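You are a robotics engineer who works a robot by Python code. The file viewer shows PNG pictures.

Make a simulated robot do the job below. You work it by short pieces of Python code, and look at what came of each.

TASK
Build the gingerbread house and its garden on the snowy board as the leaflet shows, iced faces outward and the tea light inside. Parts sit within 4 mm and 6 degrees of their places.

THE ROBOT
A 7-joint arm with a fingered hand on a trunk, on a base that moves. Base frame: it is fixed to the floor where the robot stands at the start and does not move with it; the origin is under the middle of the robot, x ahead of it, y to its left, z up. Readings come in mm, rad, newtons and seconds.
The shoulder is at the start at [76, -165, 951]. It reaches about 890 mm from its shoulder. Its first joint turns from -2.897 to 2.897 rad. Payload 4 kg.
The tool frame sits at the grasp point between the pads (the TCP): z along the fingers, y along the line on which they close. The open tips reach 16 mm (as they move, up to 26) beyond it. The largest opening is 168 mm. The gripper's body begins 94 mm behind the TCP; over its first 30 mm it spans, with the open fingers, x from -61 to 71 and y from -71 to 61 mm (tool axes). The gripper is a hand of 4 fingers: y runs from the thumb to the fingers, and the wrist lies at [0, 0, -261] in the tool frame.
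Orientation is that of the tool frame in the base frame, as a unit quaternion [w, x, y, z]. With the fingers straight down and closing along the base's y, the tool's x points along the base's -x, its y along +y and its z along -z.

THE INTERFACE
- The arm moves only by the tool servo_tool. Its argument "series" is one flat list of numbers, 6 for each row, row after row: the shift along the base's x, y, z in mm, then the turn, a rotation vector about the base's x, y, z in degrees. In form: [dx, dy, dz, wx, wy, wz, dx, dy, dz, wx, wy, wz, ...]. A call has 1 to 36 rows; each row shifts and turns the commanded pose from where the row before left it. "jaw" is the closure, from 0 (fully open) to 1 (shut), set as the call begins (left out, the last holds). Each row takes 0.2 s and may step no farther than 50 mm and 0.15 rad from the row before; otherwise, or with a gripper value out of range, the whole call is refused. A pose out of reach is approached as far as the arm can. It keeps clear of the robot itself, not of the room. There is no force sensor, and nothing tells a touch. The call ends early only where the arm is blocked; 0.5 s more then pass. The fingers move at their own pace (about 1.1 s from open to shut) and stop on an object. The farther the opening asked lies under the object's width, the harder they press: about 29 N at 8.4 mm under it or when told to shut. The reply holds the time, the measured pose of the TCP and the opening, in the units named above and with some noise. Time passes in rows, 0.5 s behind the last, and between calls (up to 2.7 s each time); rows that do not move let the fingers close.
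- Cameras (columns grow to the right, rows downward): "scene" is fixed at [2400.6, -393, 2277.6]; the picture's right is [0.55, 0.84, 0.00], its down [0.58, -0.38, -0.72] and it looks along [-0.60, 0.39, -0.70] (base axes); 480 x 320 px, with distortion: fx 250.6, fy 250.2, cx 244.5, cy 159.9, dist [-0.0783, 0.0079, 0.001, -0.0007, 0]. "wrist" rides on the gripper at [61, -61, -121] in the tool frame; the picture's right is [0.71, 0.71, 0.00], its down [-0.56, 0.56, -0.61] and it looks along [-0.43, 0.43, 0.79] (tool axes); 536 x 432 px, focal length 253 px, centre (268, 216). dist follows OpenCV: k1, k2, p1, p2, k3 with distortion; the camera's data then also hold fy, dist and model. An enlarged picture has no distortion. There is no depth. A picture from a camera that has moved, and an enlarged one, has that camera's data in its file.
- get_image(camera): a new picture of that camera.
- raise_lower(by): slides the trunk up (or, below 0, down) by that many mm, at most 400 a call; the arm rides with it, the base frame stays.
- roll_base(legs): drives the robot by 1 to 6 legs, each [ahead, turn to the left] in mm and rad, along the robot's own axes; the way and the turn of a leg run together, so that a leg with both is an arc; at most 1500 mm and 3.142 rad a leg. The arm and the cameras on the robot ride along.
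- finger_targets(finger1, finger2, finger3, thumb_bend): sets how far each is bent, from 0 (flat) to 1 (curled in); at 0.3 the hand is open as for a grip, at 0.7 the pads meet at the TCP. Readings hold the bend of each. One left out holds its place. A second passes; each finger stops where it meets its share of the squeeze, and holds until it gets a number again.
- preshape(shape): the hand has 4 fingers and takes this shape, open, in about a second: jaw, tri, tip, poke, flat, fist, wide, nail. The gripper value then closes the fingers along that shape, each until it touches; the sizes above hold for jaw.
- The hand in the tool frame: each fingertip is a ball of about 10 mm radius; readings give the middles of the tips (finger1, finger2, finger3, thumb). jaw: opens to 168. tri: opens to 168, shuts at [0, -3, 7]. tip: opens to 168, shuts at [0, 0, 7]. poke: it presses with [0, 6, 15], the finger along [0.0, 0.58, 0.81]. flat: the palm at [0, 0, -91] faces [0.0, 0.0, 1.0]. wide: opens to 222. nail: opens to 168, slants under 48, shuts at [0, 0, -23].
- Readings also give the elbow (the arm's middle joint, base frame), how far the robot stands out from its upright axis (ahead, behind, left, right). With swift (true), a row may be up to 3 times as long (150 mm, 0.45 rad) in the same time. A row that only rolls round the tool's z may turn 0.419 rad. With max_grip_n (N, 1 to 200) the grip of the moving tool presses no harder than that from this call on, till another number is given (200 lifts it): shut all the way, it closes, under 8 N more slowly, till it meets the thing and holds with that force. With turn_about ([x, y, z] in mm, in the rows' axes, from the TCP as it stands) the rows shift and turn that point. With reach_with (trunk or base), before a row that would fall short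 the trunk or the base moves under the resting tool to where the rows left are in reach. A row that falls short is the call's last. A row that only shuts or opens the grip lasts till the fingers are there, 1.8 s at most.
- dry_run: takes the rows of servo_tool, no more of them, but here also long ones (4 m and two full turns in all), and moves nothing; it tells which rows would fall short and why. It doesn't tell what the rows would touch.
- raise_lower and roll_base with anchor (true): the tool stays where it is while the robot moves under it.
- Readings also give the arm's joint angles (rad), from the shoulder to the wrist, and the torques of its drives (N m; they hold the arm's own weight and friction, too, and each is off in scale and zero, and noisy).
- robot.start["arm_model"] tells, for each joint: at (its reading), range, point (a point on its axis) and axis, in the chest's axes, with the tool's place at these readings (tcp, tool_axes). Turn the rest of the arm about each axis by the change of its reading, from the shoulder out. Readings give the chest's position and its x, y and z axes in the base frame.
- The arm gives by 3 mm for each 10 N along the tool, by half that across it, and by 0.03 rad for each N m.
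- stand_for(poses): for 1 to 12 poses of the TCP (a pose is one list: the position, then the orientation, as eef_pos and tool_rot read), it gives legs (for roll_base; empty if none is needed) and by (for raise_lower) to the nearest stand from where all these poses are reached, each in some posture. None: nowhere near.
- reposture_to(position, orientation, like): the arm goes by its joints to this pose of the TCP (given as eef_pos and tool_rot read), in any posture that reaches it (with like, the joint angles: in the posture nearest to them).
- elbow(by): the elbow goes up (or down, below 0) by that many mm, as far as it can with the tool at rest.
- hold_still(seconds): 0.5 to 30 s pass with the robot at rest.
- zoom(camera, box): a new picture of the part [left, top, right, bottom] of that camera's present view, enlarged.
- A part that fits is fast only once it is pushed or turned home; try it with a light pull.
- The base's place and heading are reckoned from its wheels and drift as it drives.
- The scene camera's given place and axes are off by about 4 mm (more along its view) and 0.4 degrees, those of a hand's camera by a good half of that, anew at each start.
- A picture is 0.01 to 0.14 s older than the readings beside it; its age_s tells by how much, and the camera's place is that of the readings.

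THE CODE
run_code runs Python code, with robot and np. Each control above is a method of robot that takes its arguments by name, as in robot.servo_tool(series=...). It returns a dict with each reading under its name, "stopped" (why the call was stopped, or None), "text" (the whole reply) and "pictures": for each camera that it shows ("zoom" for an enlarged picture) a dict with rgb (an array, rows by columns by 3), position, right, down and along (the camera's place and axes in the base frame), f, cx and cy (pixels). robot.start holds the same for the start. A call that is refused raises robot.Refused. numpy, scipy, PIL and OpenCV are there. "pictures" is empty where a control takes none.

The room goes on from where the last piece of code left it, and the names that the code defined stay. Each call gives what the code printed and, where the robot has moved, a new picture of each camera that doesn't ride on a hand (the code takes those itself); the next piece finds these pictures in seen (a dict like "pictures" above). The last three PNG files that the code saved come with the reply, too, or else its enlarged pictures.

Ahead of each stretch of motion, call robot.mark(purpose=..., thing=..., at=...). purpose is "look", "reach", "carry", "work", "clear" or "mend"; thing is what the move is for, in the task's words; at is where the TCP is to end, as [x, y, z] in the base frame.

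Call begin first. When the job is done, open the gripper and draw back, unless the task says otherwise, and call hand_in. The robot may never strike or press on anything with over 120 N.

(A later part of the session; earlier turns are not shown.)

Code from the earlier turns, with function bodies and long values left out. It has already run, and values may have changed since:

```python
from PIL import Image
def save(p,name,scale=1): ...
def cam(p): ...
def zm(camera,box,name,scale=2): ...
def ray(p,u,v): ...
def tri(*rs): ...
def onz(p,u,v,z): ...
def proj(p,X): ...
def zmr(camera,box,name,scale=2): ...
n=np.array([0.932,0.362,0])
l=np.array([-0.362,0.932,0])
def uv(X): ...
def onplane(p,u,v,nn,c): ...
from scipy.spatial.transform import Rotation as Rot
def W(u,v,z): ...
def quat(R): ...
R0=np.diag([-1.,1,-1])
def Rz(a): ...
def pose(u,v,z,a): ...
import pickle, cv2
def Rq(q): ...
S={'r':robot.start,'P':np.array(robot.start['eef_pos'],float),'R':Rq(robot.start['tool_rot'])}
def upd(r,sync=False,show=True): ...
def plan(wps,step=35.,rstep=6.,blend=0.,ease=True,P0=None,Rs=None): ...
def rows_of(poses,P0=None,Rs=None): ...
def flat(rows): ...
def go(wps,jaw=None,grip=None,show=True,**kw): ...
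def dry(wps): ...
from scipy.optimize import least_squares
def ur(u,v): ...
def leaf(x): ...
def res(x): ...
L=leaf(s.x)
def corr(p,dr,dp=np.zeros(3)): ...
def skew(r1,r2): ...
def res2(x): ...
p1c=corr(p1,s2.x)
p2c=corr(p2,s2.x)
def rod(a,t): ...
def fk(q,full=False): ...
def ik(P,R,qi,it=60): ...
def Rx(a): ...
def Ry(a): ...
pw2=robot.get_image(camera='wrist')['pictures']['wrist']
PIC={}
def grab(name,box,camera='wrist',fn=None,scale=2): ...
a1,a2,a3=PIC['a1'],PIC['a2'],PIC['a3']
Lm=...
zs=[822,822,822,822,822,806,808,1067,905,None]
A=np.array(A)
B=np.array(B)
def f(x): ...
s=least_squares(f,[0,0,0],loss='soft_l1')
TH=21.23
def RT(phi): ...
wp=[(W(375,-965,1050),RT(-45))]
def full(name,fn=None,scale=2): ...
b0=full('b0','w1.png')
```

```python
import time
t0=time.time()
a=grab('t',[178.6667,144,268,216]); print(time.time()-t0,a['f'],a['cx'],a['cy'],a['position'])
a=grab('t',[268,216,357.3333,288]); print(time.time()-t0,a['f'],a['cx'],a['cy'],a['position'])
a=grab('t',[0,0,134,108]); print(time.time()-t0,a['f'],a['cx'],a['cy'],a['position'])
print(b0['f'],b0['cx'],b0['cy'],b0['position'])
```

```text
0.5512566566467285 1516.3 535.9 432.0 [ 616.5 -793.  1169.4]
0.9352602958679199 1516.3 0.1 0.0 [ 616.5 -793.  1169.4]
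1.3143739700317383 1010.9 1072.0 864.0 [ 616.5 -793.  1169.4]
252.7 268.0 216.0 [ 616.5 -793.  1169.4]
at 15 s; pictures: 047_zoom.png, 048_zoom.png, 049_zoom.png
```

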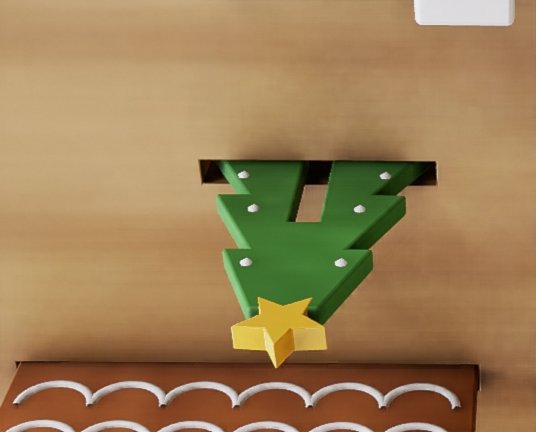

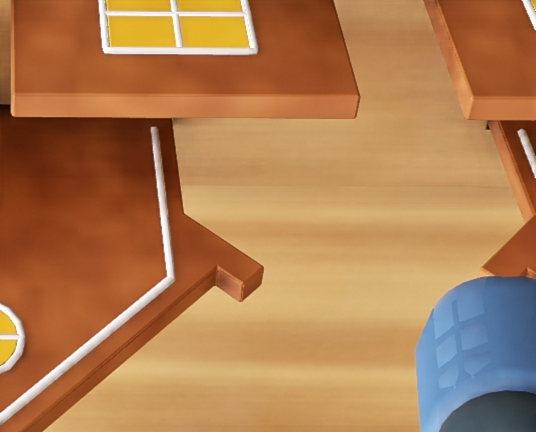

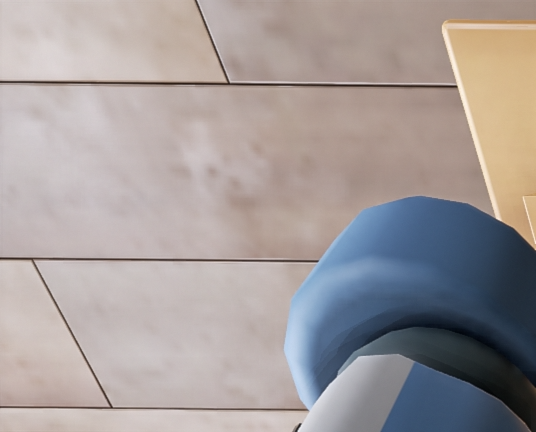

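```python
from PIL import ImageDraw
import io
def mosaic(name,cols=range(6),rows=range(5)):
    p=dict(robot.get_image(camera='wrist')['pictures']['wrist'])
    big=cv2.resize(np.asarray(p['rgb']).astype(np.uint8),(3216,2592),interpolation=cv2.INTER_CUBIC)
    for j in rows:
        for i in cols:
            z=robot.zoom(camera='wrist',box=[i*536/6,j*72.,(i+1)*536/6,(j+1)*72.])['pictures']['zoom']
            big[j*432:(j+1)*432,i*536:(i+1)*536]=z['rgb']
    p['jpg']=cv2.imencode('.jpg',big,[1,96])[1]; r=S['r']
    p['eef']=np.array(r['eef_pos']); p['Rt']=Rq(r['tool_rot']); p['q']=r['joint angles']; p['Pc']=S['P'].copy(); p['Rc']=S['R'].copy(); p['tips']=np.array(r['fingertips']); p['chest']=r['chest position']
    PIC[name]=p; return p
_c={}
def big(name):
    if name not in _c:
        if len(_c)>5: _c.pop(next(iter(_c)))
        p=PIC[name]; _c[name]=cv2.imdecode(p['jpg'],1) if 'jpg' in p else np.asarray(p['rgb']).astype(np.uint8)
    return _c[name]
VIEW={}
def view(name,box,fn,sc=None,segs=(),pts=(),cm=None):
    """crop of a picture (box in its own 1x px); segs/pts are 3D overlays"""
    im=big(name); k=im.shape[1]/PIC[name]['rgb'].shape[1]
    l_,t_,r_,b_=box
    if sc is None: sc=min(1080/(r_-l_),900/(b_-t_))
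    M=np.array([[k/sc,0,l_*k+0.5*k/sc-0.5],[0,k/sc,t_*k+0.5*k/sc-0.5]])
    src=cv2.GaussianBlur(im,(0,0),0.4*k/sc) if k/sc>1.3 else im
    out=cv2.warpAffine(src,M,(int((r_-l_)*sc),int((b_-t_)*sc)),flags=cv2.INTER_CUBIC|cv2.WARP_INVERSE_MAP)
    I=Image.fromarray(out); d=ImageDraw.Draw(I); c=cm or CAM(name)
    for s_ in segs:
        col=s_[2] if len(s_)>2 else (0,255,255)
        a_,b2=[(proj(c,X)-[l_,t_])*sc for X in s_[:2]]; d.line([tuple(a_),tuple(b2)],fill=col,width=1)
    for X in pts:
        x,y=(proj(c,X)-[l_,t_])*sc; d.line([(x-6,y),(x+6,y)],fill=(0,255,0)); d.line([(x,y-6),(x,y+6)],fill=(0,255,0))
    I.save(fn); VIEW[name]=(l_,t_,sc); VIEW[fn]=(name,l_,t_,sc); return I
MOUNT=np.zeros(6); DP={}
def CAM(name,mount=None,dp=None):
    p=PIC[name]; m=MOUNT if mount is None else mount; d=DP.get(name,np.zeros(6)) if dp is None else dp
    C=np.array([p['right'],p['down'],p['along']],float).T; u_,_,vt=np.linalg.svd(C); C=u_@vt
    if 'scene' in p: m=np.zeros(6)
    pos=np.array(p['position'],float)+C@m[:3]+d[:3]
    C2=Rot.from_rotvec(d[3:],degrees=True).as_matrix()@C@Rot.from_rotvec(m[3:],degrees=True).as_matrix()
    return {'position':pos,'right':C2[:,0],'down':C2[:,1],'along':C2[:,2],'f':p['f'],'cx':p['cx'],'cy':p['cy']}
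def px(fn,x,y):
    nme,l_,t_,sc=VIEW[fn]; return nme,l_+x/sc,t_+y/sc
mosaic('b0')
view('b0',[160,55,360,160],'z1.png',5.4)
view('b0',[160,160,340,305],'z2.png',6)
print(PIC['b0']['right'],PIC['b0']['Rt'])
```

```text
[-0.36  0.93 -0.  ] [[-0.91  0.41  0.  ]
 [ 0.41  0.91 -0.  ]
 [-0.    0.   -1.  ]]
at 15 s; pictures: z1.png, z2.png
```

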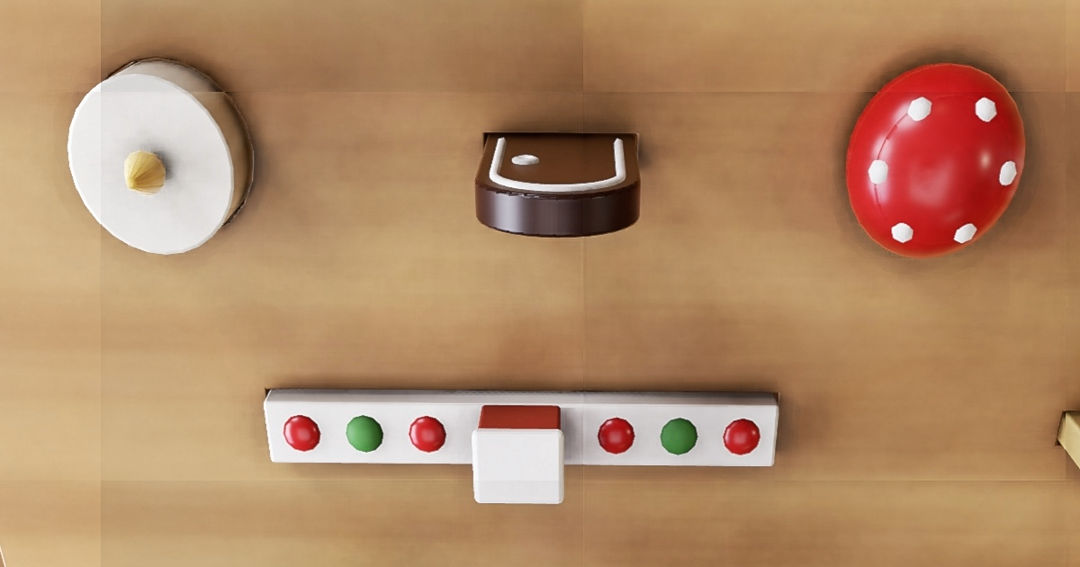

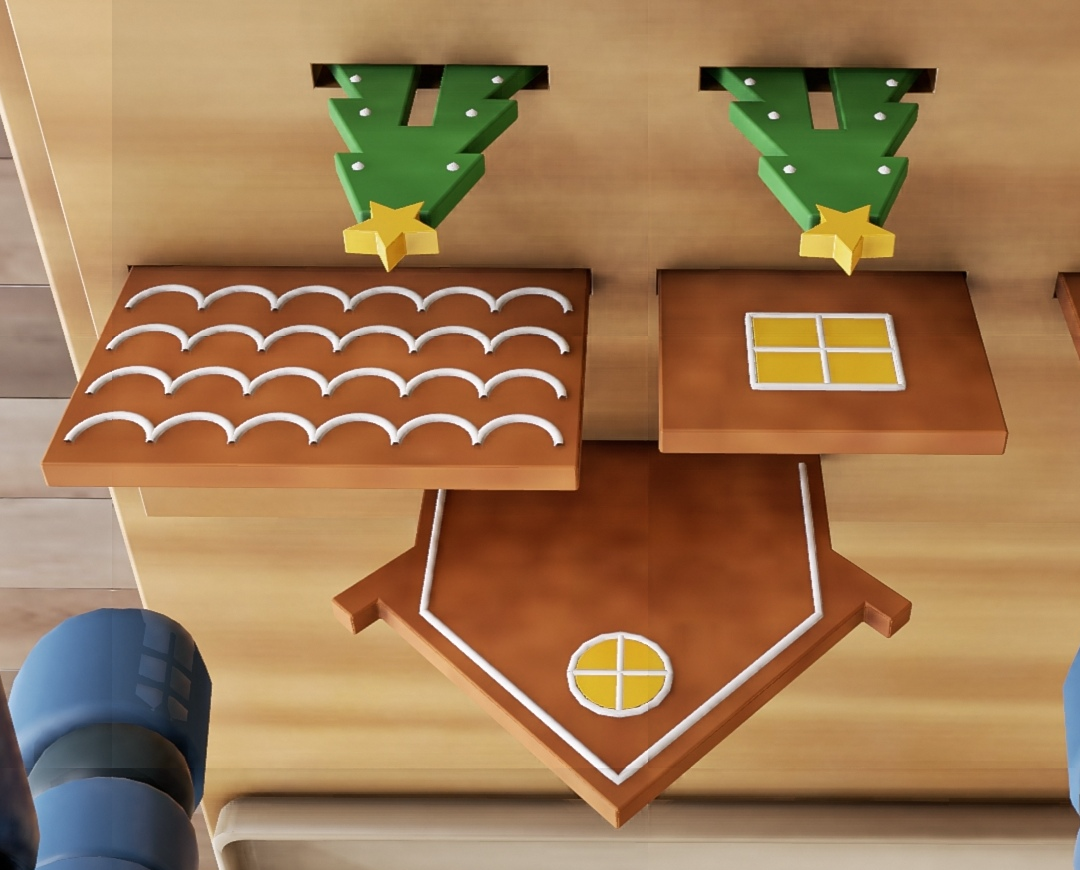

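```python
OBS=[]
def ob(fn,**kw):
    for k,(x,y) in kw.items():
        nme,u_,v_=px(fn,x,y)
        OBS[:]=[o for o in OBS if not(o[0]==nme and o[1]==k)]
        OBS.append((nme,k,u_,v_))
ob('z1.png',rg1=(301,433),rg2=(364,434),rg3=(427,434),rg4=(616,436),rg5=(679,436),rg6=(742,437),knob=(525,160),
   cp1=(919,109),cp2=(986,109),cp3=(878,171),cp4=(1008,173),cp5=(902,232),cp6=(966,233),rsR=(265,389),rsL=(778,394),dsR=(484,132),dsL=(638,134))
ob('z2.png',t1a=(311,64),t1b=(548,66),t1c=(549,89),t1d=(314,87),t2a=(699,67),t2b=(935,69),t2c=(934,92),t2d=(700,90),
   t1p1=(356,79),t1p2=(498,80),t1p3=(364,112),t1p4=(472,113),t1p5=(357,166),t1p6=(453,167),t2p1=(750,81),t2p2=(892,82),t2p3=(774,115),t2p4=(881,116),t2p5=(789,169),t2p6=(885,170),
   w1c=(823,350),g1c=(620,673),g1a=(620,779),g1r=(424,611),g1l=(818,614),w1fr=(660,430),w1fl=(1007,432),w1br=(660,452),w1bl=(1004,454),
   r1fr=(42,463),r1fl=(579,466),r1br=(47,486),r1bl=(578,489))
def at(fn,x,y,z):
    nme,u_,v_=px(fn,x,y); return uv(onz(CAM(nme),u_,v_,z))
def atu(fn,x,y,uu):
    nme,u_,v_=px(fn,x,y); return uv(onplane(CAM(nme),u_,v_,n,uu))
for z in (830,840): print(at('z1.png',151,163,z),at('z1.png',68,150,z),at('z1.png',233,175,z))
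print(at('z2.png',311,64,820),at('z2.png',935,69,820),at('z2.png',934,92,820))
print(at('z1.png',265,389,820),at('z1.png',778,394,820))
T=at('z1.png',151,163,838)
go([(W(T[0],T[1],905),RT(-45))],jaw=0.5,step=30)
mosaic('b1'); view('b1',[0,0,536,432],'z1.png',2); print(S['r']['fingertips'],S['r']['bend'])
```

```text
[  351.01 -1060.25   830.  ] [  348.31 -1078.3    830.  ] [  353.54 -1042.21   830.  ]
[  349.14 -1057.37   840.  ] [  346.52 -1074.88   840.  ] [  351.59 -1039.85   840.  ]
[  471.88 -1050.13   820.  ] [ 473.9  -889.88  820.  ] [ 480.56 -889.39  820.  ]
[  405.03 -1044.46   820.  ] [ 406.82 -913.6   820.  ]
t 17.5 pos [708.3, -860.1, 905.1] err [-0.42 -0.62  0.1 ] rot err [ 0.11 -0.02  0.  ] w 83.5 stop None q [2.217, -1.337, 1.354, 0.215, 0.899, 1.573, -2.552] trunk [-590.0, 0.0]
[[50.9, 0.5, 6.5], [0.2, 51.3, 7.1], [-50.7, 0.1, 7.1], [-0.9, -50.2, 6.8]] [0.5, 0.5, 0.5, 0.5]
at 18 s; pictures: scene, z1.png
```

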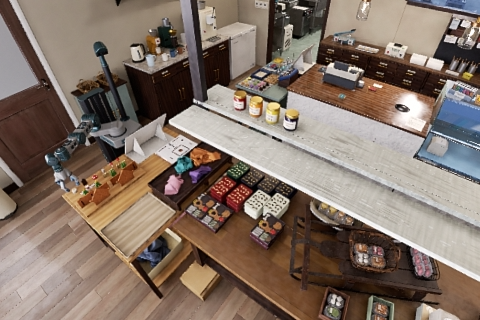

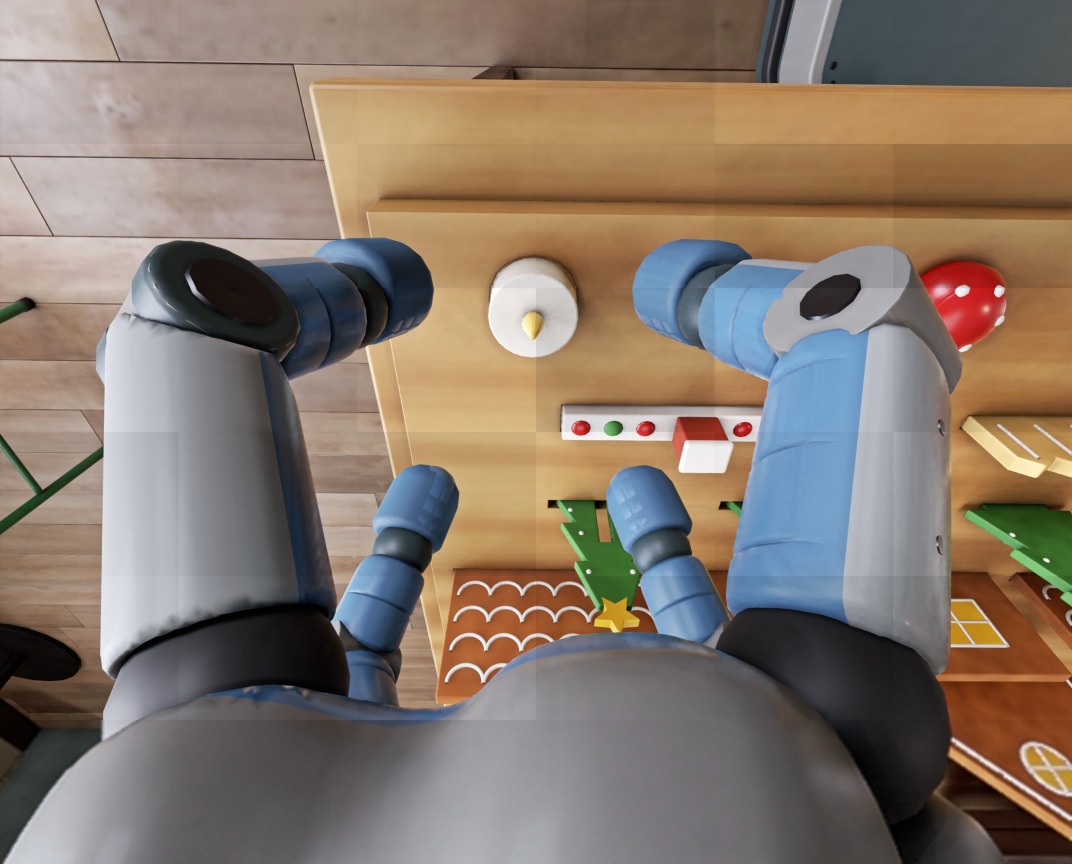

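```python
def toolcam(name):
    p=PIC[name]; c=CAM(name); R=p['Rt']
    return {'position':R.T@(c['position']-p['eef']),'right':R.T@c['right'],'down':R.T@c['down'],'along':R.T@c['along'],'f':c['f'],'cx':c['cx'],'cy':c['cy']}
tc=toolcam('b1'); print(tc)
ey=np.array([0,1.,0]); ex=np.array([1.,0,0])
for yy in (-11,-14): print('disc half',onplane(tc,829/2,297/2,ey,yy),'open',onplane(tc,853/2,290/2,ey,yy))
print('f2 half: tip',onplane(tc,645/2,503/2,ex,0),'dip',onplane(tc,662/2,548/2,ex,0),'mid',onplane(tc,685/2,600/2,ex,0))
print('f3 half: tip',onplane(tc,420/2,503/2,ey,0),'dip',onplane(tc,403/2,548/2,ey,0),'mid',onplane(tc,380/2,600/2,ey,0),'pip',onplane(tc,365/2,650/2,ey,0))
view('b1',[225,110,385,250],'z1.png',6)
view('b1',[215,235,385,355],'z2.png',6)
view('b1',[440,110,536,410],'z3.png',3)
```

```text
{'position': array([  61.46,  -60.79, -120.79]), 'right': array([0.71, 0.71, 0.  ]), 'down': array([-0.56,  0.56, -0.61]), 'along': array([-0.44,  0.43,  0.79]), 'f': 252.7, 'cx': 268.0, 'cy': 216.0}
disc half [ 70.21 -11.   -52.26] open [ 72.75 -11.   -54.13]
disc half [ 69.69 -14.   -56.39] open [ 72.07 -14.   -58.15]
f2 half: tip [ 0.   51.66 -1.52] dip [  0.    55.79 -18.12] mid [  0.    61.99 -33.76]
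f3 half: tip [-56.78  -0.     1.92] dip [-60.53   0.   -15.49] mid [-66.47  -0.   -31.78] pip [-67.05   0.   -47.34]
at 18 s; pictures: z1.png, z2.png, z3.png
```

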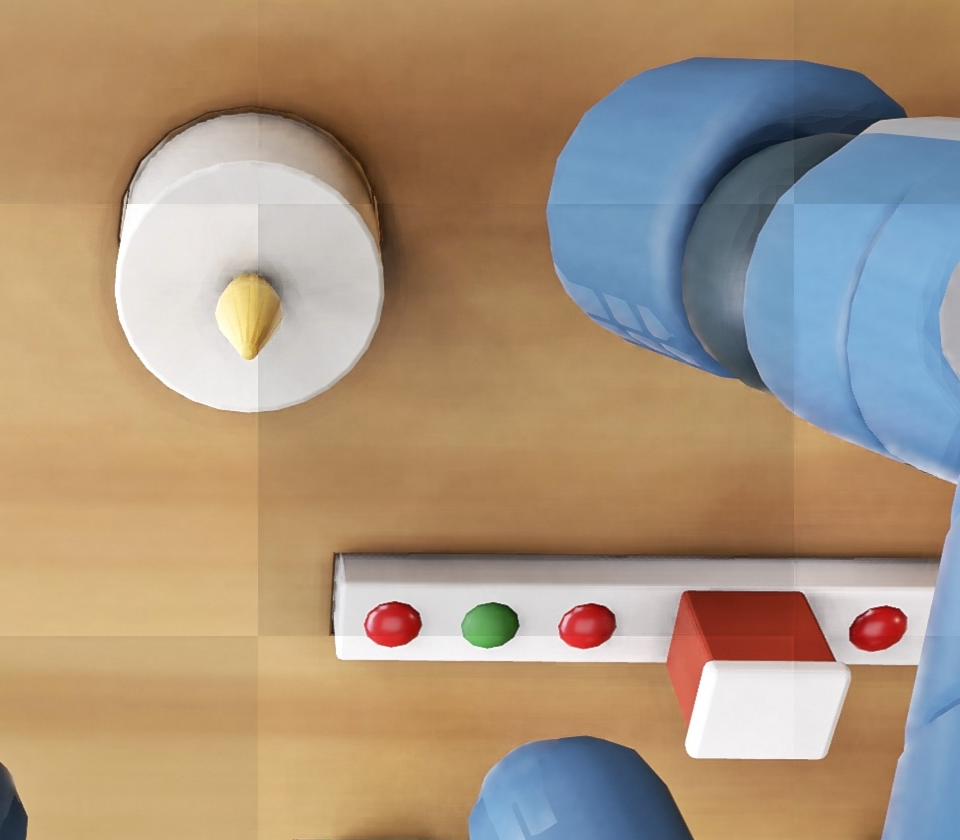

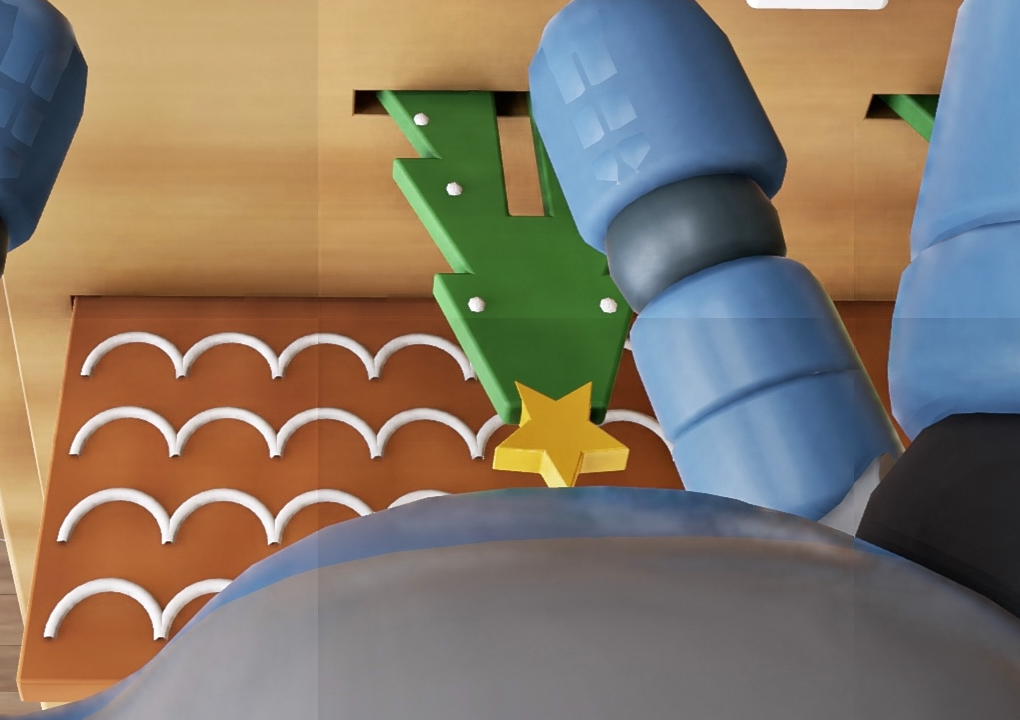

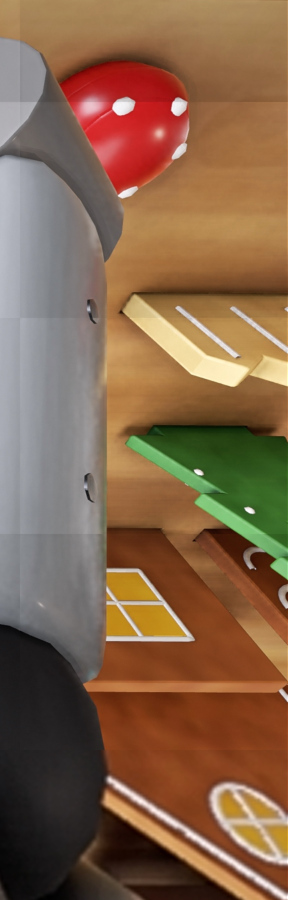

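```python
ob('z1.png',rg1=(392,623),rg2=(489,625),rg3=(587,625),rg4=(878,628),rsR=(333,553))
ob('z2.png',t1a=(353,90),t1d=(353,114),t2a=(873,94),t2d=(865,118),t1p1=(421,119),t1p3=(454,189),t1p5=(476,304),t1p6=(609,305))
ob('z3.png',cp1=(123,106),cp2=(179,106),cp4=(180,151),w1c=(119,604),g1c=(254,823))
from scipy.sparse import lil_matrix
FEAT={}
def BA(fixmount=False,verbose=True,sp=0.5,sr=0.08):
    global MOUNT
    from collections import Counter
    cnt=Counter(o[1] for o in OBS); O=[o for o in OBS if cnt[o[1]]>=2]
    fs=sorted({o[1] for o in O}); ps=sorted({o[0] for o in O})
    X0=[]
    for f_ in fs:
        X0.append(FEAT[f_] if f_ in FEAT else tri(*[ray(CAM(o[0]),o[2],o[3]) for o in O if o[1]==f_])[0])
    x0=np.concatenate([MOUNT]+[DP.get(p,np.zeros(6)) for p in ps]+X0); fi={f_:6+6*len(ps)+3*i for i,f_ in enumerate(fs)}; pi={p:6+6*i for i,p in enumerate(ps)}
    sig={p:(np.array([20,20,20,1,1,1.]) if 'scene' in PIC[p] else np.array([sp]*3+[sr]*3)) for p in ps}
    def f(x):
        cs={p:CAM(p,x[:6],x[pi[p]:pi[p]+6]) for p in ps}; out=[]
        for o in O:
            k=252.7/cs[o[0]]['f'] if 'scene' not in PIC[o[0]] else 0.25
            out.append((proj(cs[o[0]],x[fi[o[1]]:fi[o[1]]+3])-o[2:])*k/0.2)
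        out.append(x[:6]/np.array([1.5,1.5,1.5,.15,.15,.15]))
        for p in ps: out.append(x[pi[p]:pi[p]+6]/sig[p])
        return np.concatenate(out)
    J=lil_matrix((2*len(O)+6+6*len(ps),len(x0)),dtype=int)
    for i,o in enumerate(O):
        J[2*i:2*i+2,:6]=1; J[2*i:2*i+2,pi[o[0]]:pi[o[0]]+6]=1; J[2*i:2*i+2,fi[o[1]]:fi[o[1]]+3]=1
    for i in range(6+6*len(ps)): J[2*len(O)+i,i]=1
    from scipy.optimize._numdiff import approx_derivative,group_columns
    Js=J.tocsr(); grp=group_columns(Js); x=x0.copy()
    for it in range(8):
        r_=f(x); Jm=approx_derivative(f,x,method='2-point',abs_step=1e-4,sparsity=(Js,grp)).toarray()
        w_=np.ones(len(r_)); w_[:2*len(O)]=1/np.sqrt(1+(r_[:2*len(O)]/3)**2) if it>1 else 1
        Jw=Jm*w_[:,None]; H=Jw.T@Jw; x=x-np.linalg.solve(H+1e-8*np.eye(len(x)),Jw.T@(r_*w_))
    MOUNT=x[:6].copy(); sd=np.sqrt(np.diag(np.linalg.inv(H+1e-8*np.eye(len(x)))))
    for p in ps: DP[p]=x[pi[p]:pi[p]+6].copy()
    for f_ in fs: FEAT[f_]=x[fi[f_]:fi[f_]+3].copy()
    rr=f(x)[:2*len(O)].reshape(-1,2)*0.2
    print('mount',MOUNT,'sd',sd[:6],'rms px',round(float(np.sqrt((rr**2).mean())),3))
    for o,e in zip(O,rr):
        if np.linalg.norm(e)>0.6: print('  outlier',o[:2],e)
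    if verbose:
        for p in ps: print(' ',p,DP[p])
    return fs
def show(*pre):
    for k in sorted(FEAT):
        if any(k.startswith(p) for p in pre): print(k,uv(FEAT[k]))
BA(); show('')
def circ(fn,pts,z):
    Q=np.array([at(fn,x,y,z)[:2] for x,y in pts]); A=np.c_[2*Q,np.ones(len(Q))]; s=np.linalg.lstsq(A,(Q**2).sum(1),rcond=None)[0]
    return s[:2],2*np.sqrt(s[2]+s[0]**2+s[1]**2)
top1=[(250,161),(116,285),(384,285),(250,411),(155,375),(345,375)]
view('b0',[160,55,360,160],'z4.jpg',5.4)
top0=[(68,150),(233,180),(135,73),(165,254)]
for z in (825,830,835,840): print(z,circ('z1.png',top1,z),circ('z4.jpg',top0,z))
```

```text
mount [-0.    0.    0.01 -0.   -0.04 -0.05] sd [1.5  1.5  1.5  0.14 0.14 0.14] rms px 16.695
  outlier ('b0', 'w1c') [71.12 -0.01]
  outlier ('b0', 'g1c') [   0.   -122.52]
  b0 [ 0.09 -0.17  0.13 -0.03 -0.03 -0.01]
  b1 [-0.09  0.17 -0.13  0.02  0.03  0.01]
cp1 [ 340.34 -891.2   835.35]
cp2 [ 340.32 -876.74  835.48]
cp4 [ 352.82 -869.75  835.9 ]
g1c [ 364.3  -966.86  991.6 ]
rg1 [  413.87 -1036.01   827.57]
rg2 [  414.19 -1020.02   827.66]
rg3 [  414.19 -1003.93   827.7 ]
rg4 [ 414.95 -955.82  827.5 ]
rsR [  405.57 -1045.6    819.29]
t1a [  472.59 -1051.31   819.49]
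t1d [  479.01 -1051.29   819.75]
t1p1 [  473.   -1038.61   826.7 ]
t1p3 [  472.33 -1033.7    844.47]
t1p5 [  472.63 -1031.69   869.02]
t1p6 [  472.99 -1009.47   868.95]
t2a [ 473.32 -951.32  819.92]
t2d [ 480.44 -951.06  819.37]
w1c [ 536.09 -806.92  858.25]
825 (array([  356.55, -1059.13]), np.float64(38.28723813649347)) (array([  352.96, -1062.78]), np.float64(37.243977188849215))
830 (array([  354.2 , -1059.09]), np.float64(37.333267817866236)) (array([  352.01, -1061.32]), np.float64(36.70346339839327))
835 (array([  351.85, -1059.06]), np.float64(36.37929749921015)) (array([  351.06, -1059.87]), np.float64(36.16294960774698))
840 (array([  349.5 , -1059.02]), np.float64(35.425327180680625)) (array([  350.11, -1058.41]), np.float64(35.622435817319996))
at 18 s; pictures: none, as the robot has not moved
```

```python
OBS[:]=[(o[0],{'w1c':'w2c','g1c':'g2c'}.get(o[1],o[1]) if o[0]=='b1' else o[1],o[2],o[3]) for o in OBS]; FEAT.pop('w1c');FEAT.pop('g1c')
BA(verbose=False)
tea=np.array([350.8,-1059.1])
dry([(W(*tea,880),RT(-45)),(W(*tea,860),RT(-45)),(W(*tea,839),RT(-45))])
def toChest(P,R):
    r=S['r']; C=np.array(r['chest axes']).T; return C.T@(np.array(P)-np.array(r['chest position'])),C.T@R
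def iks(P,R,qi):
    q,e=ik(*toChest(P,R),np.array(qi,float)); return q,e
print(iks(W(*tea,839),RT(-45),S['r']['joint angles']))
print(iks(W(*tea,839),RT(-45),[1.3,0,0.8,1.5,0,0.8,-2]))
```

```text
mount [-0.    0.    0.01 -0.   -0.04 -0.05] sd [1.5  1.5  1.5  0.14 0.14 0.14] rms px 0.027
would fall short: row 3 (row 3: joint 4 at its end (1 is at the shoulder); short by 14.0 mm and 0.0 rad; another posture of the arm reaches the last pose; with reach_with the robot looks for a place from which the rows are in reach)
fingertips at the last pose, as now bent (base frame): [[663.0, -839.0, 832.0], [730.0, -813.0, 832.0], [756.0, -880.0, 832.0], [689.0, -907.0, 832.0]]
(array([ 2.37, -1.4 ,  1.5 ,  0.17,  0.  ,  1.47, -1.75]), np.float64(0.0001941401943079142))
(array([ 1.27, -0.03,  0.76,  1.58,  0.  ,  0.8 , -2.02]), np.float64(2.3019583525158353e-06))
at 18 s; pictures: scene
```

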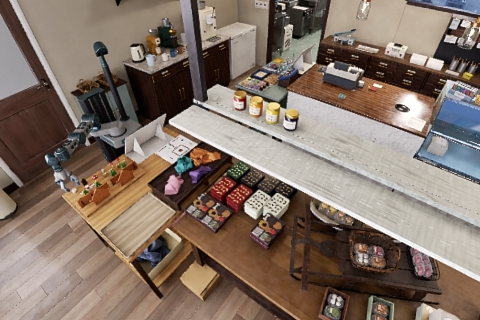

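```python
def fkw(q):
    r=S['r']; C=np.array(r['chest axes']).T; p,R,pts,_=fk(q,True); c=np.array(r['chest position'])
    return C@p+c,C@R,pts@C.T+c
qa=np.array(S['r']['joint angles'])
for zt in (905,930):
  qb,e=iks(W(*tea,zt),RT(-45),[1.3,0,0.7,1.5,0,0.9,-2]); print(qb,e)
  for t in np.linspace(0,1,6):
    p,R,pts=fkw(qa+(qb-qa)*t); print(uv(p),R[:,2],uv(pts[2]))
```

```text
[ 1.27 -0.03  0.63  1.55  0.    0.96 -2.02] 1.4581459239884626e-06
[  347.03 -1057.45   905.73] [ 0.  0. -1.] [  54.6  -621.32 1108.78]
[  331.35 -1099.22   911.81] [-0.07 -0.05 -1.  ] [  81.54 -637.49 1108.78]
[  323.09 -1121.98   914.93] [-0.1  -0.08 -0.99] [ 111.05 -648.29 1108.79]
[  323.14 -1123.44   914.14] [-0.1  -0.08 -0.99] [ 142.07 -653.34 1108.79]
[  332.17 -1102.28   910.11] [-0.06 -0.05 -1.  ] [ 173.48 -652.45 1108.79]
[  350.67 -1058.68   905.01] [ 0.  0. -1.] [ 204.17 -645.65 1108.79]
[ 1.27 -0.03  0.58  1.53  0.    1.03 -2.02] 1.6718064237030851e-06
[  347.03 -1057.45   905.73] [ 0.  0. -1.] [  54.6  -621.32 1108.78]
[  333.34 -1098.08   917.43] [-0.06 -0.04 -1.  ] [  81.55 -637.49 1108.78]
[  326.  -1120.1   926.1] [-0.09 -0.07 -0.99] [ 111.07 -648.3  1108.79]
[  325.97 -1121.42   930.69] [-0.09 -0.07 -0.99] [ 142.09 -653.34 1108.79]
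[  333.99 -1100.89   931.48] [-0.06 -0.05 -1.  ] [ 173.51 -652.44 1108.79]
[  350.67 -1058.68   930.01] [ 0.  0. -1.] [ 204.2  -645.64 1108.79]
at 18 s; pictures: none, as the robot has not moved
```

```python
def repost(P,R,like):
    qb,e=iks(P,R,like)
    r=robot.reposture_to(position=[float(x) for x in P],orientation=quat(R),like=[float(x) for x in qb])
    S['P']=np.array(P,float); S['R']=R; return upd(r)
r=repost(W(*tea,900),RT(-45),[1.3,0,0.7,1.5,0,0.9,-2])
dry([(W(*tea,880),RT(-45)),(W(*tea,860),RT(-45)),(W(*tea,839),RT(-45))])
if abs(r['joint angles'][4])<0.2 and np.linalg.norm(np.array(r['eef_pos'])-S['P'])<3:
    go([(W(*tea,839.5),RT(-45))],jaw=0.69,step=15)
    mosaic('b2',range(1,5),range(1,5)); view('b2',[120,90,416,330],'z1.png'); print(S['r']['fingertips'])
```

```text
t 20.4 pos [710.7, -860.5, 900.0] err [ 0.36 -0.41  0.  ] rot err [0.25 0.06 0.  ] w 83.5 stop None q [1.272, -0.028, 0.628, 1.559, -0.005, 0.956, -2.012] trunk [-590.0, 0.0]
every row is in reach
fingertips at the last pose, as now bent (base frame): [[663.0, -839.0, 832.0], [731.0, -813.0, 832.0], [757.0, -881.0, 832.0], [689.0, -908.0, 832.0]]
t 21.9 pos [708.6, -858.5, 839.9] err [-1.74  1.59  0.4 ] rot err [0.25 0.06 0.  ] w 52.4 stop None q [1.269, -0.024, 0.752, 1.585, -0.003, 0.806, -2.014] trunk [-590.0, 0.0]
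[[34.9, 0.0, 5.6], [0.4, 34.6, 7.0], [-34.5, -0.2, 7.0], [0.2, -35.2, 5.4]]
at 22 s; pictures: scene, z1.png
```

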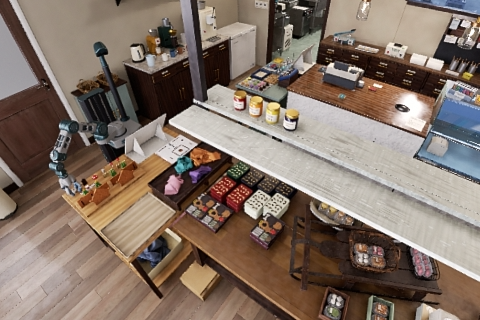

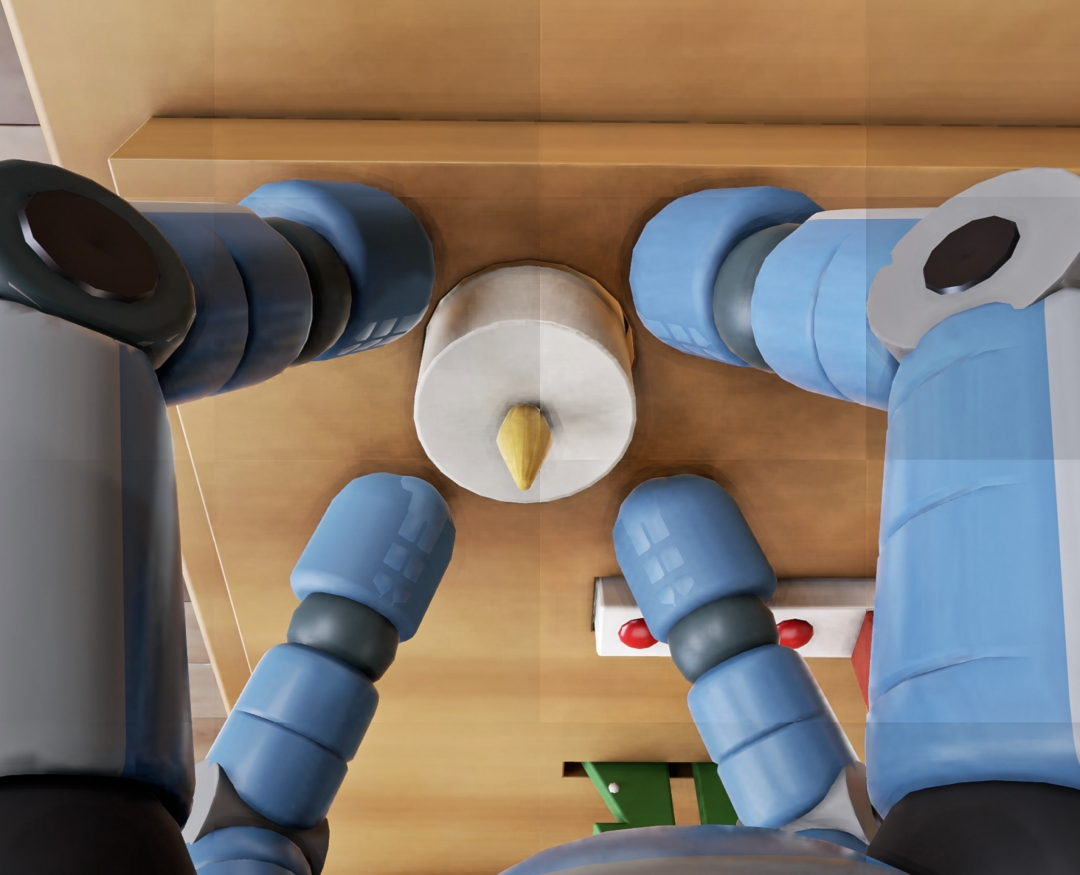

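```python
ob('z1.png',rg1=(637,634),t1a=(562,762),t1d=(563,777),t1p1=(613,788),rsR=(594,577),rg3=(794,633))
BA()
top2=[(527,320),(414,410),(636,412),(527,502),(446,476),(605,476)]
for z in (835,837,839): print(z,circ('z1.png',top2,z))
print(uv(np.array(S['r']['eef_pos'])))
print(uv(fkw(S['r']['joint angles'])[0]))
```

```text
mount [-0.    0.    0.    0.1  -0.07 -0.04] sd [1.5  1.5  1.5  0.13 0.14 0.14] rms px 0.103
  b0 [-0.06 -0.19  0.18 -0.04 -0.02 -0.  ]
  b1 [-0.46 -0.19 -0.33 -0.03  0.08 -0.  ]
  b2 [ 0.52  0.38  0.14  0.03 -0.04  0.  ]
835 (array([  351.14, -1059.97]), np.float64(36.36891674215905))
837 (array([  349.73, -1059.93]), np.float64(35.77968013766549))
839 (array([  348.31, -1059.89]), np.float64(35.19044353332131))
[  349.64 -1056.64   839.9 ]
[  349.24 -1056.08   839.79]
at 22 s; pictures: none, as the robot has not moved
```

```python
def rel(du=0,dv=0,dz=0,R=None): return (S['P']+du*n+dv*l+np.array([0,0,dz]),S['R'] if R is None else R)
def grip(jaw,force=None,rows=1):
    a={} if force is None else {'max_grip_n':force}
    r=robot.servo_tool(series=[0.]*6*rows,jaw=float(jaw),**a); upd(r); print('   tips',r['fingertips'],r['bend']); return r
def cur(): return uv(np.array(S['r']['eef_pos']))
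go([rel(0.5,-2.5,0)],ease=False); print(cur())
grip(1.0,8)
robot.mark(purpose='carry',thing='tea light',at=[float(x) for x in W(690,-245,842)])
go([rel(0,0,25)],step=10); print(cur(),S['r']['fingertips'])
mosaic('b3',range(1,5),range(1,5)); view('b3',[120,90,416,330],'z1.png')
```

```text
t 22.6 pos [711.4, -860.9, 840.4] err [-0.31  1.34  0.9 ] rot err [0.25 0.06 0.  ] w 52.4 stop None q [1.269, -0.024, 0.759, 1.571, -0.003, 0.812, -2.016] trunk [-590.0, 0.0]
[  351.38 -1059.89   840.4 ]
t 24.0 pos [711.8, -860.9, 840.5] err [0.09 1.34 1.  ] rot err [0.25 0.06 0.  ] w 33.6 stop None q [1.269, -0.024, 0.759, 1.571, -0.003, 0.813, -2.016] trunk [-590.0, 0.0]
   tips [[32.0, -0.2, 6.4], [-0.2, 24.2, 7.3], [-20.8, 0.0, 6.8], [0.5, -29.3, 6.6]] [0.6, 0.63, 0.64, 0.61]
t 25.1 pos [712.5, -861.3, 865.2] err [0.79 0.94 0.7 ] rot err [ 0.22 -0.05  0.  ] w 34.3 stop None q [1.267, -0.023, 0.705, 1.564, -0.005, 0.874, -2.016] trunk [-590.0, 0.0]
[  352.26 -1060.66   865.2 ] [[30.2, -0.3, 6.3], [0.1, 22.2, 7.2], [-20.2, 0.2, 6.7], [0.2, -26.5, 6.0]]
at 25 s; pictures: scene, z1.png
```

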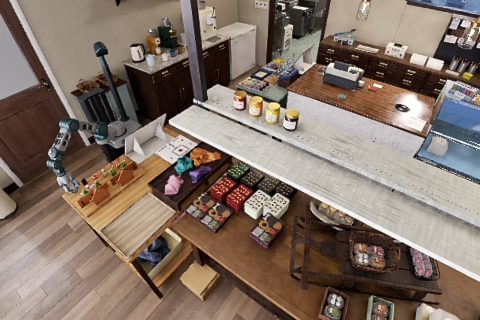

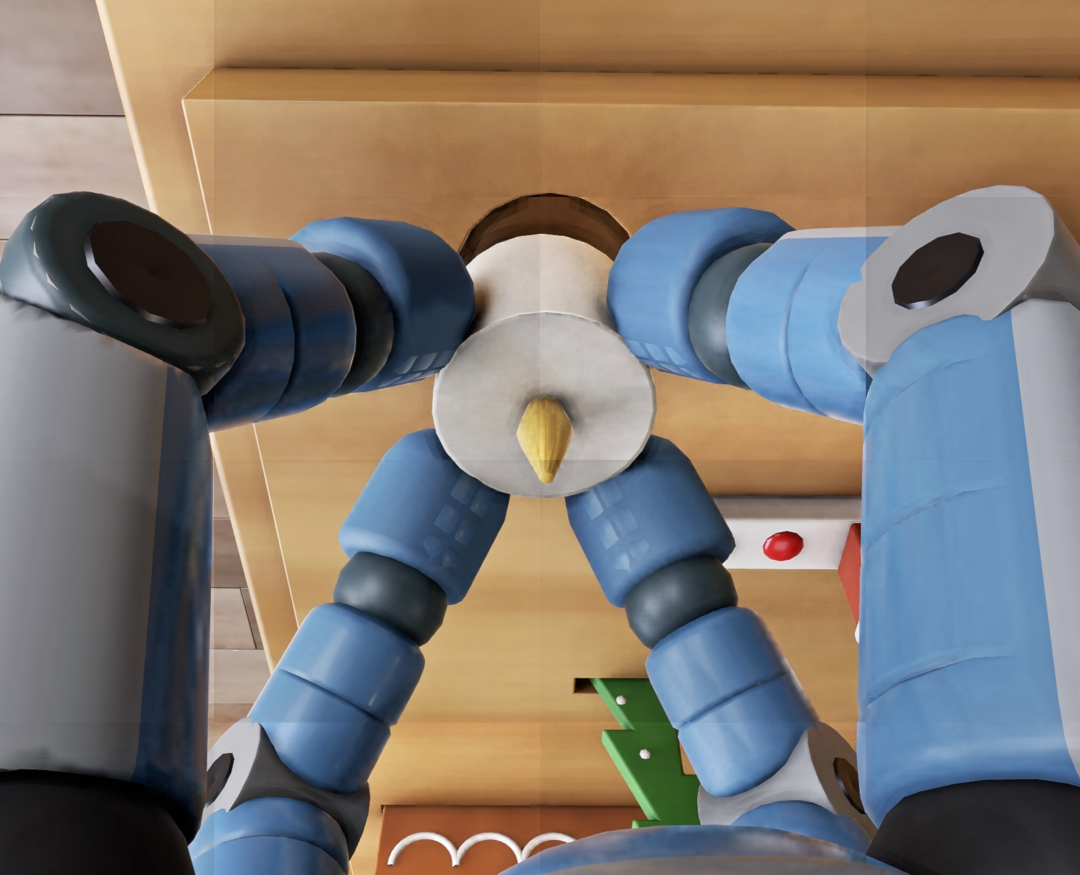

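```python
def circT(fn,pts,z):
    tc=toolcam(VIEW[fn][0]); Q=np.array([onz(tc,*px(fn,x,y)[1:],z)[:2] for x,y in pts]); A=np.c_[2*Q,np.ones(len(Q))]; s=np.linalg.lstsq(A,(Q**2).sum(1),rcond=None)[0]
    return s[:2],2*np.sqrt(s[2]+s[0]**2+s[1]**2)
for z in (1,3,5,7): print(z,circT('z1.png',[(543,312),(432,402),(655,402),(545,496),(466,469),(624,469)],z))
wp=[(W(370,-1040,960),RT(-42)),(W(480,-900,1010),RT(-25)),(W(640,-690,1010),RT(5)),(W(690,-420,960),RT(35)),(W(690,-250,900),RT(45))]
dry(wp)
go(wp,step=45,rstep=8,blend=1)
mosaic('c0'); view('c0',[0,0,536,432],'z1.png',2); print(S['r']['fingertips'])
```

```text
1 (array([ 2.43, -1.43]), np.float64(35.47666467853223))
3 (array([ 1.45, -0.45]), np.float64(36.06408619245926))
5 (array([0.46, 0.54]), np.float64(36.651507706386276))
7 (array([-0.53,  1.52]), np.float64(37.23892922031331))
every row is in reach
fingertips at the last pose, as now bent (base frame): [[722.0, -11.0, 894.0], [714.0, 26.0, 893.0], [742.0, 35.0, 894.0], [758.0, 6.0, 894.0]]
t 30.6 pos [733.7, 17.9, 900.1] err [0.12 1.12 0.1 ] rot err [-0.13  0.19  0.1 ] w 34.1 stop None q [0.028, -0.593, 0.648, 1.524, -0.003, 0.97, -1.778] trunk [-590.0, 0.0]
[[28.7, -0.3, 5.3], [-0.3, 21.4, 6.6], [-20.2, 0.2, 6.7], [0.2, -26.5, 6.0]]
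at 31 s; pictures: scene, z1.png
```

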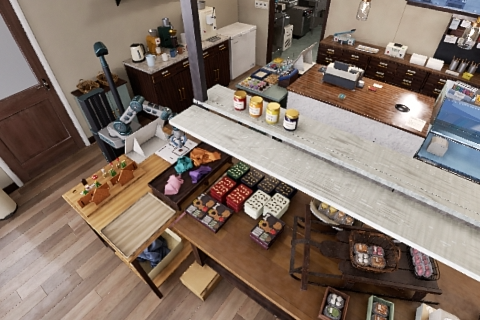

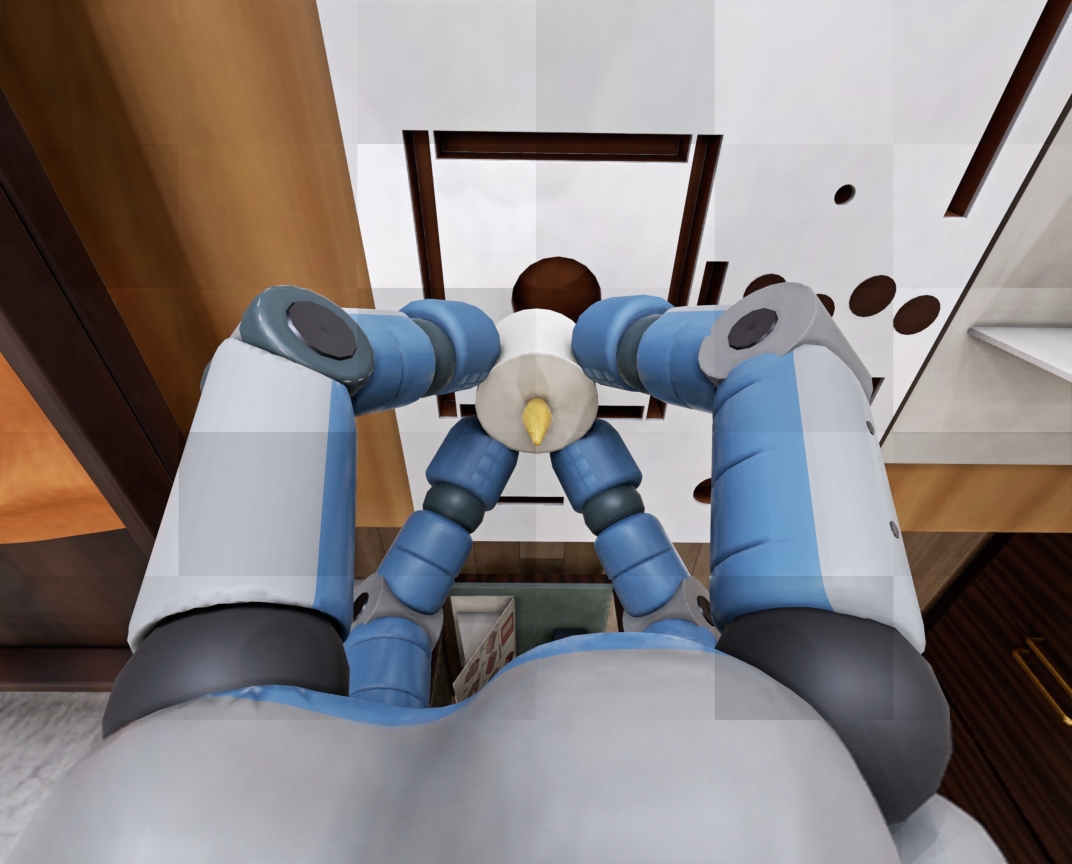

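```python
view('c0',[190,55,370,215],'z1.png',6)
view('c0',[340,80,500,215],'z2.png',6)
view('c0',[205,170,365,275],'z3.png',6)
```

```text
at 31 s; pictures: z1.png, z2.png, z3.png
```

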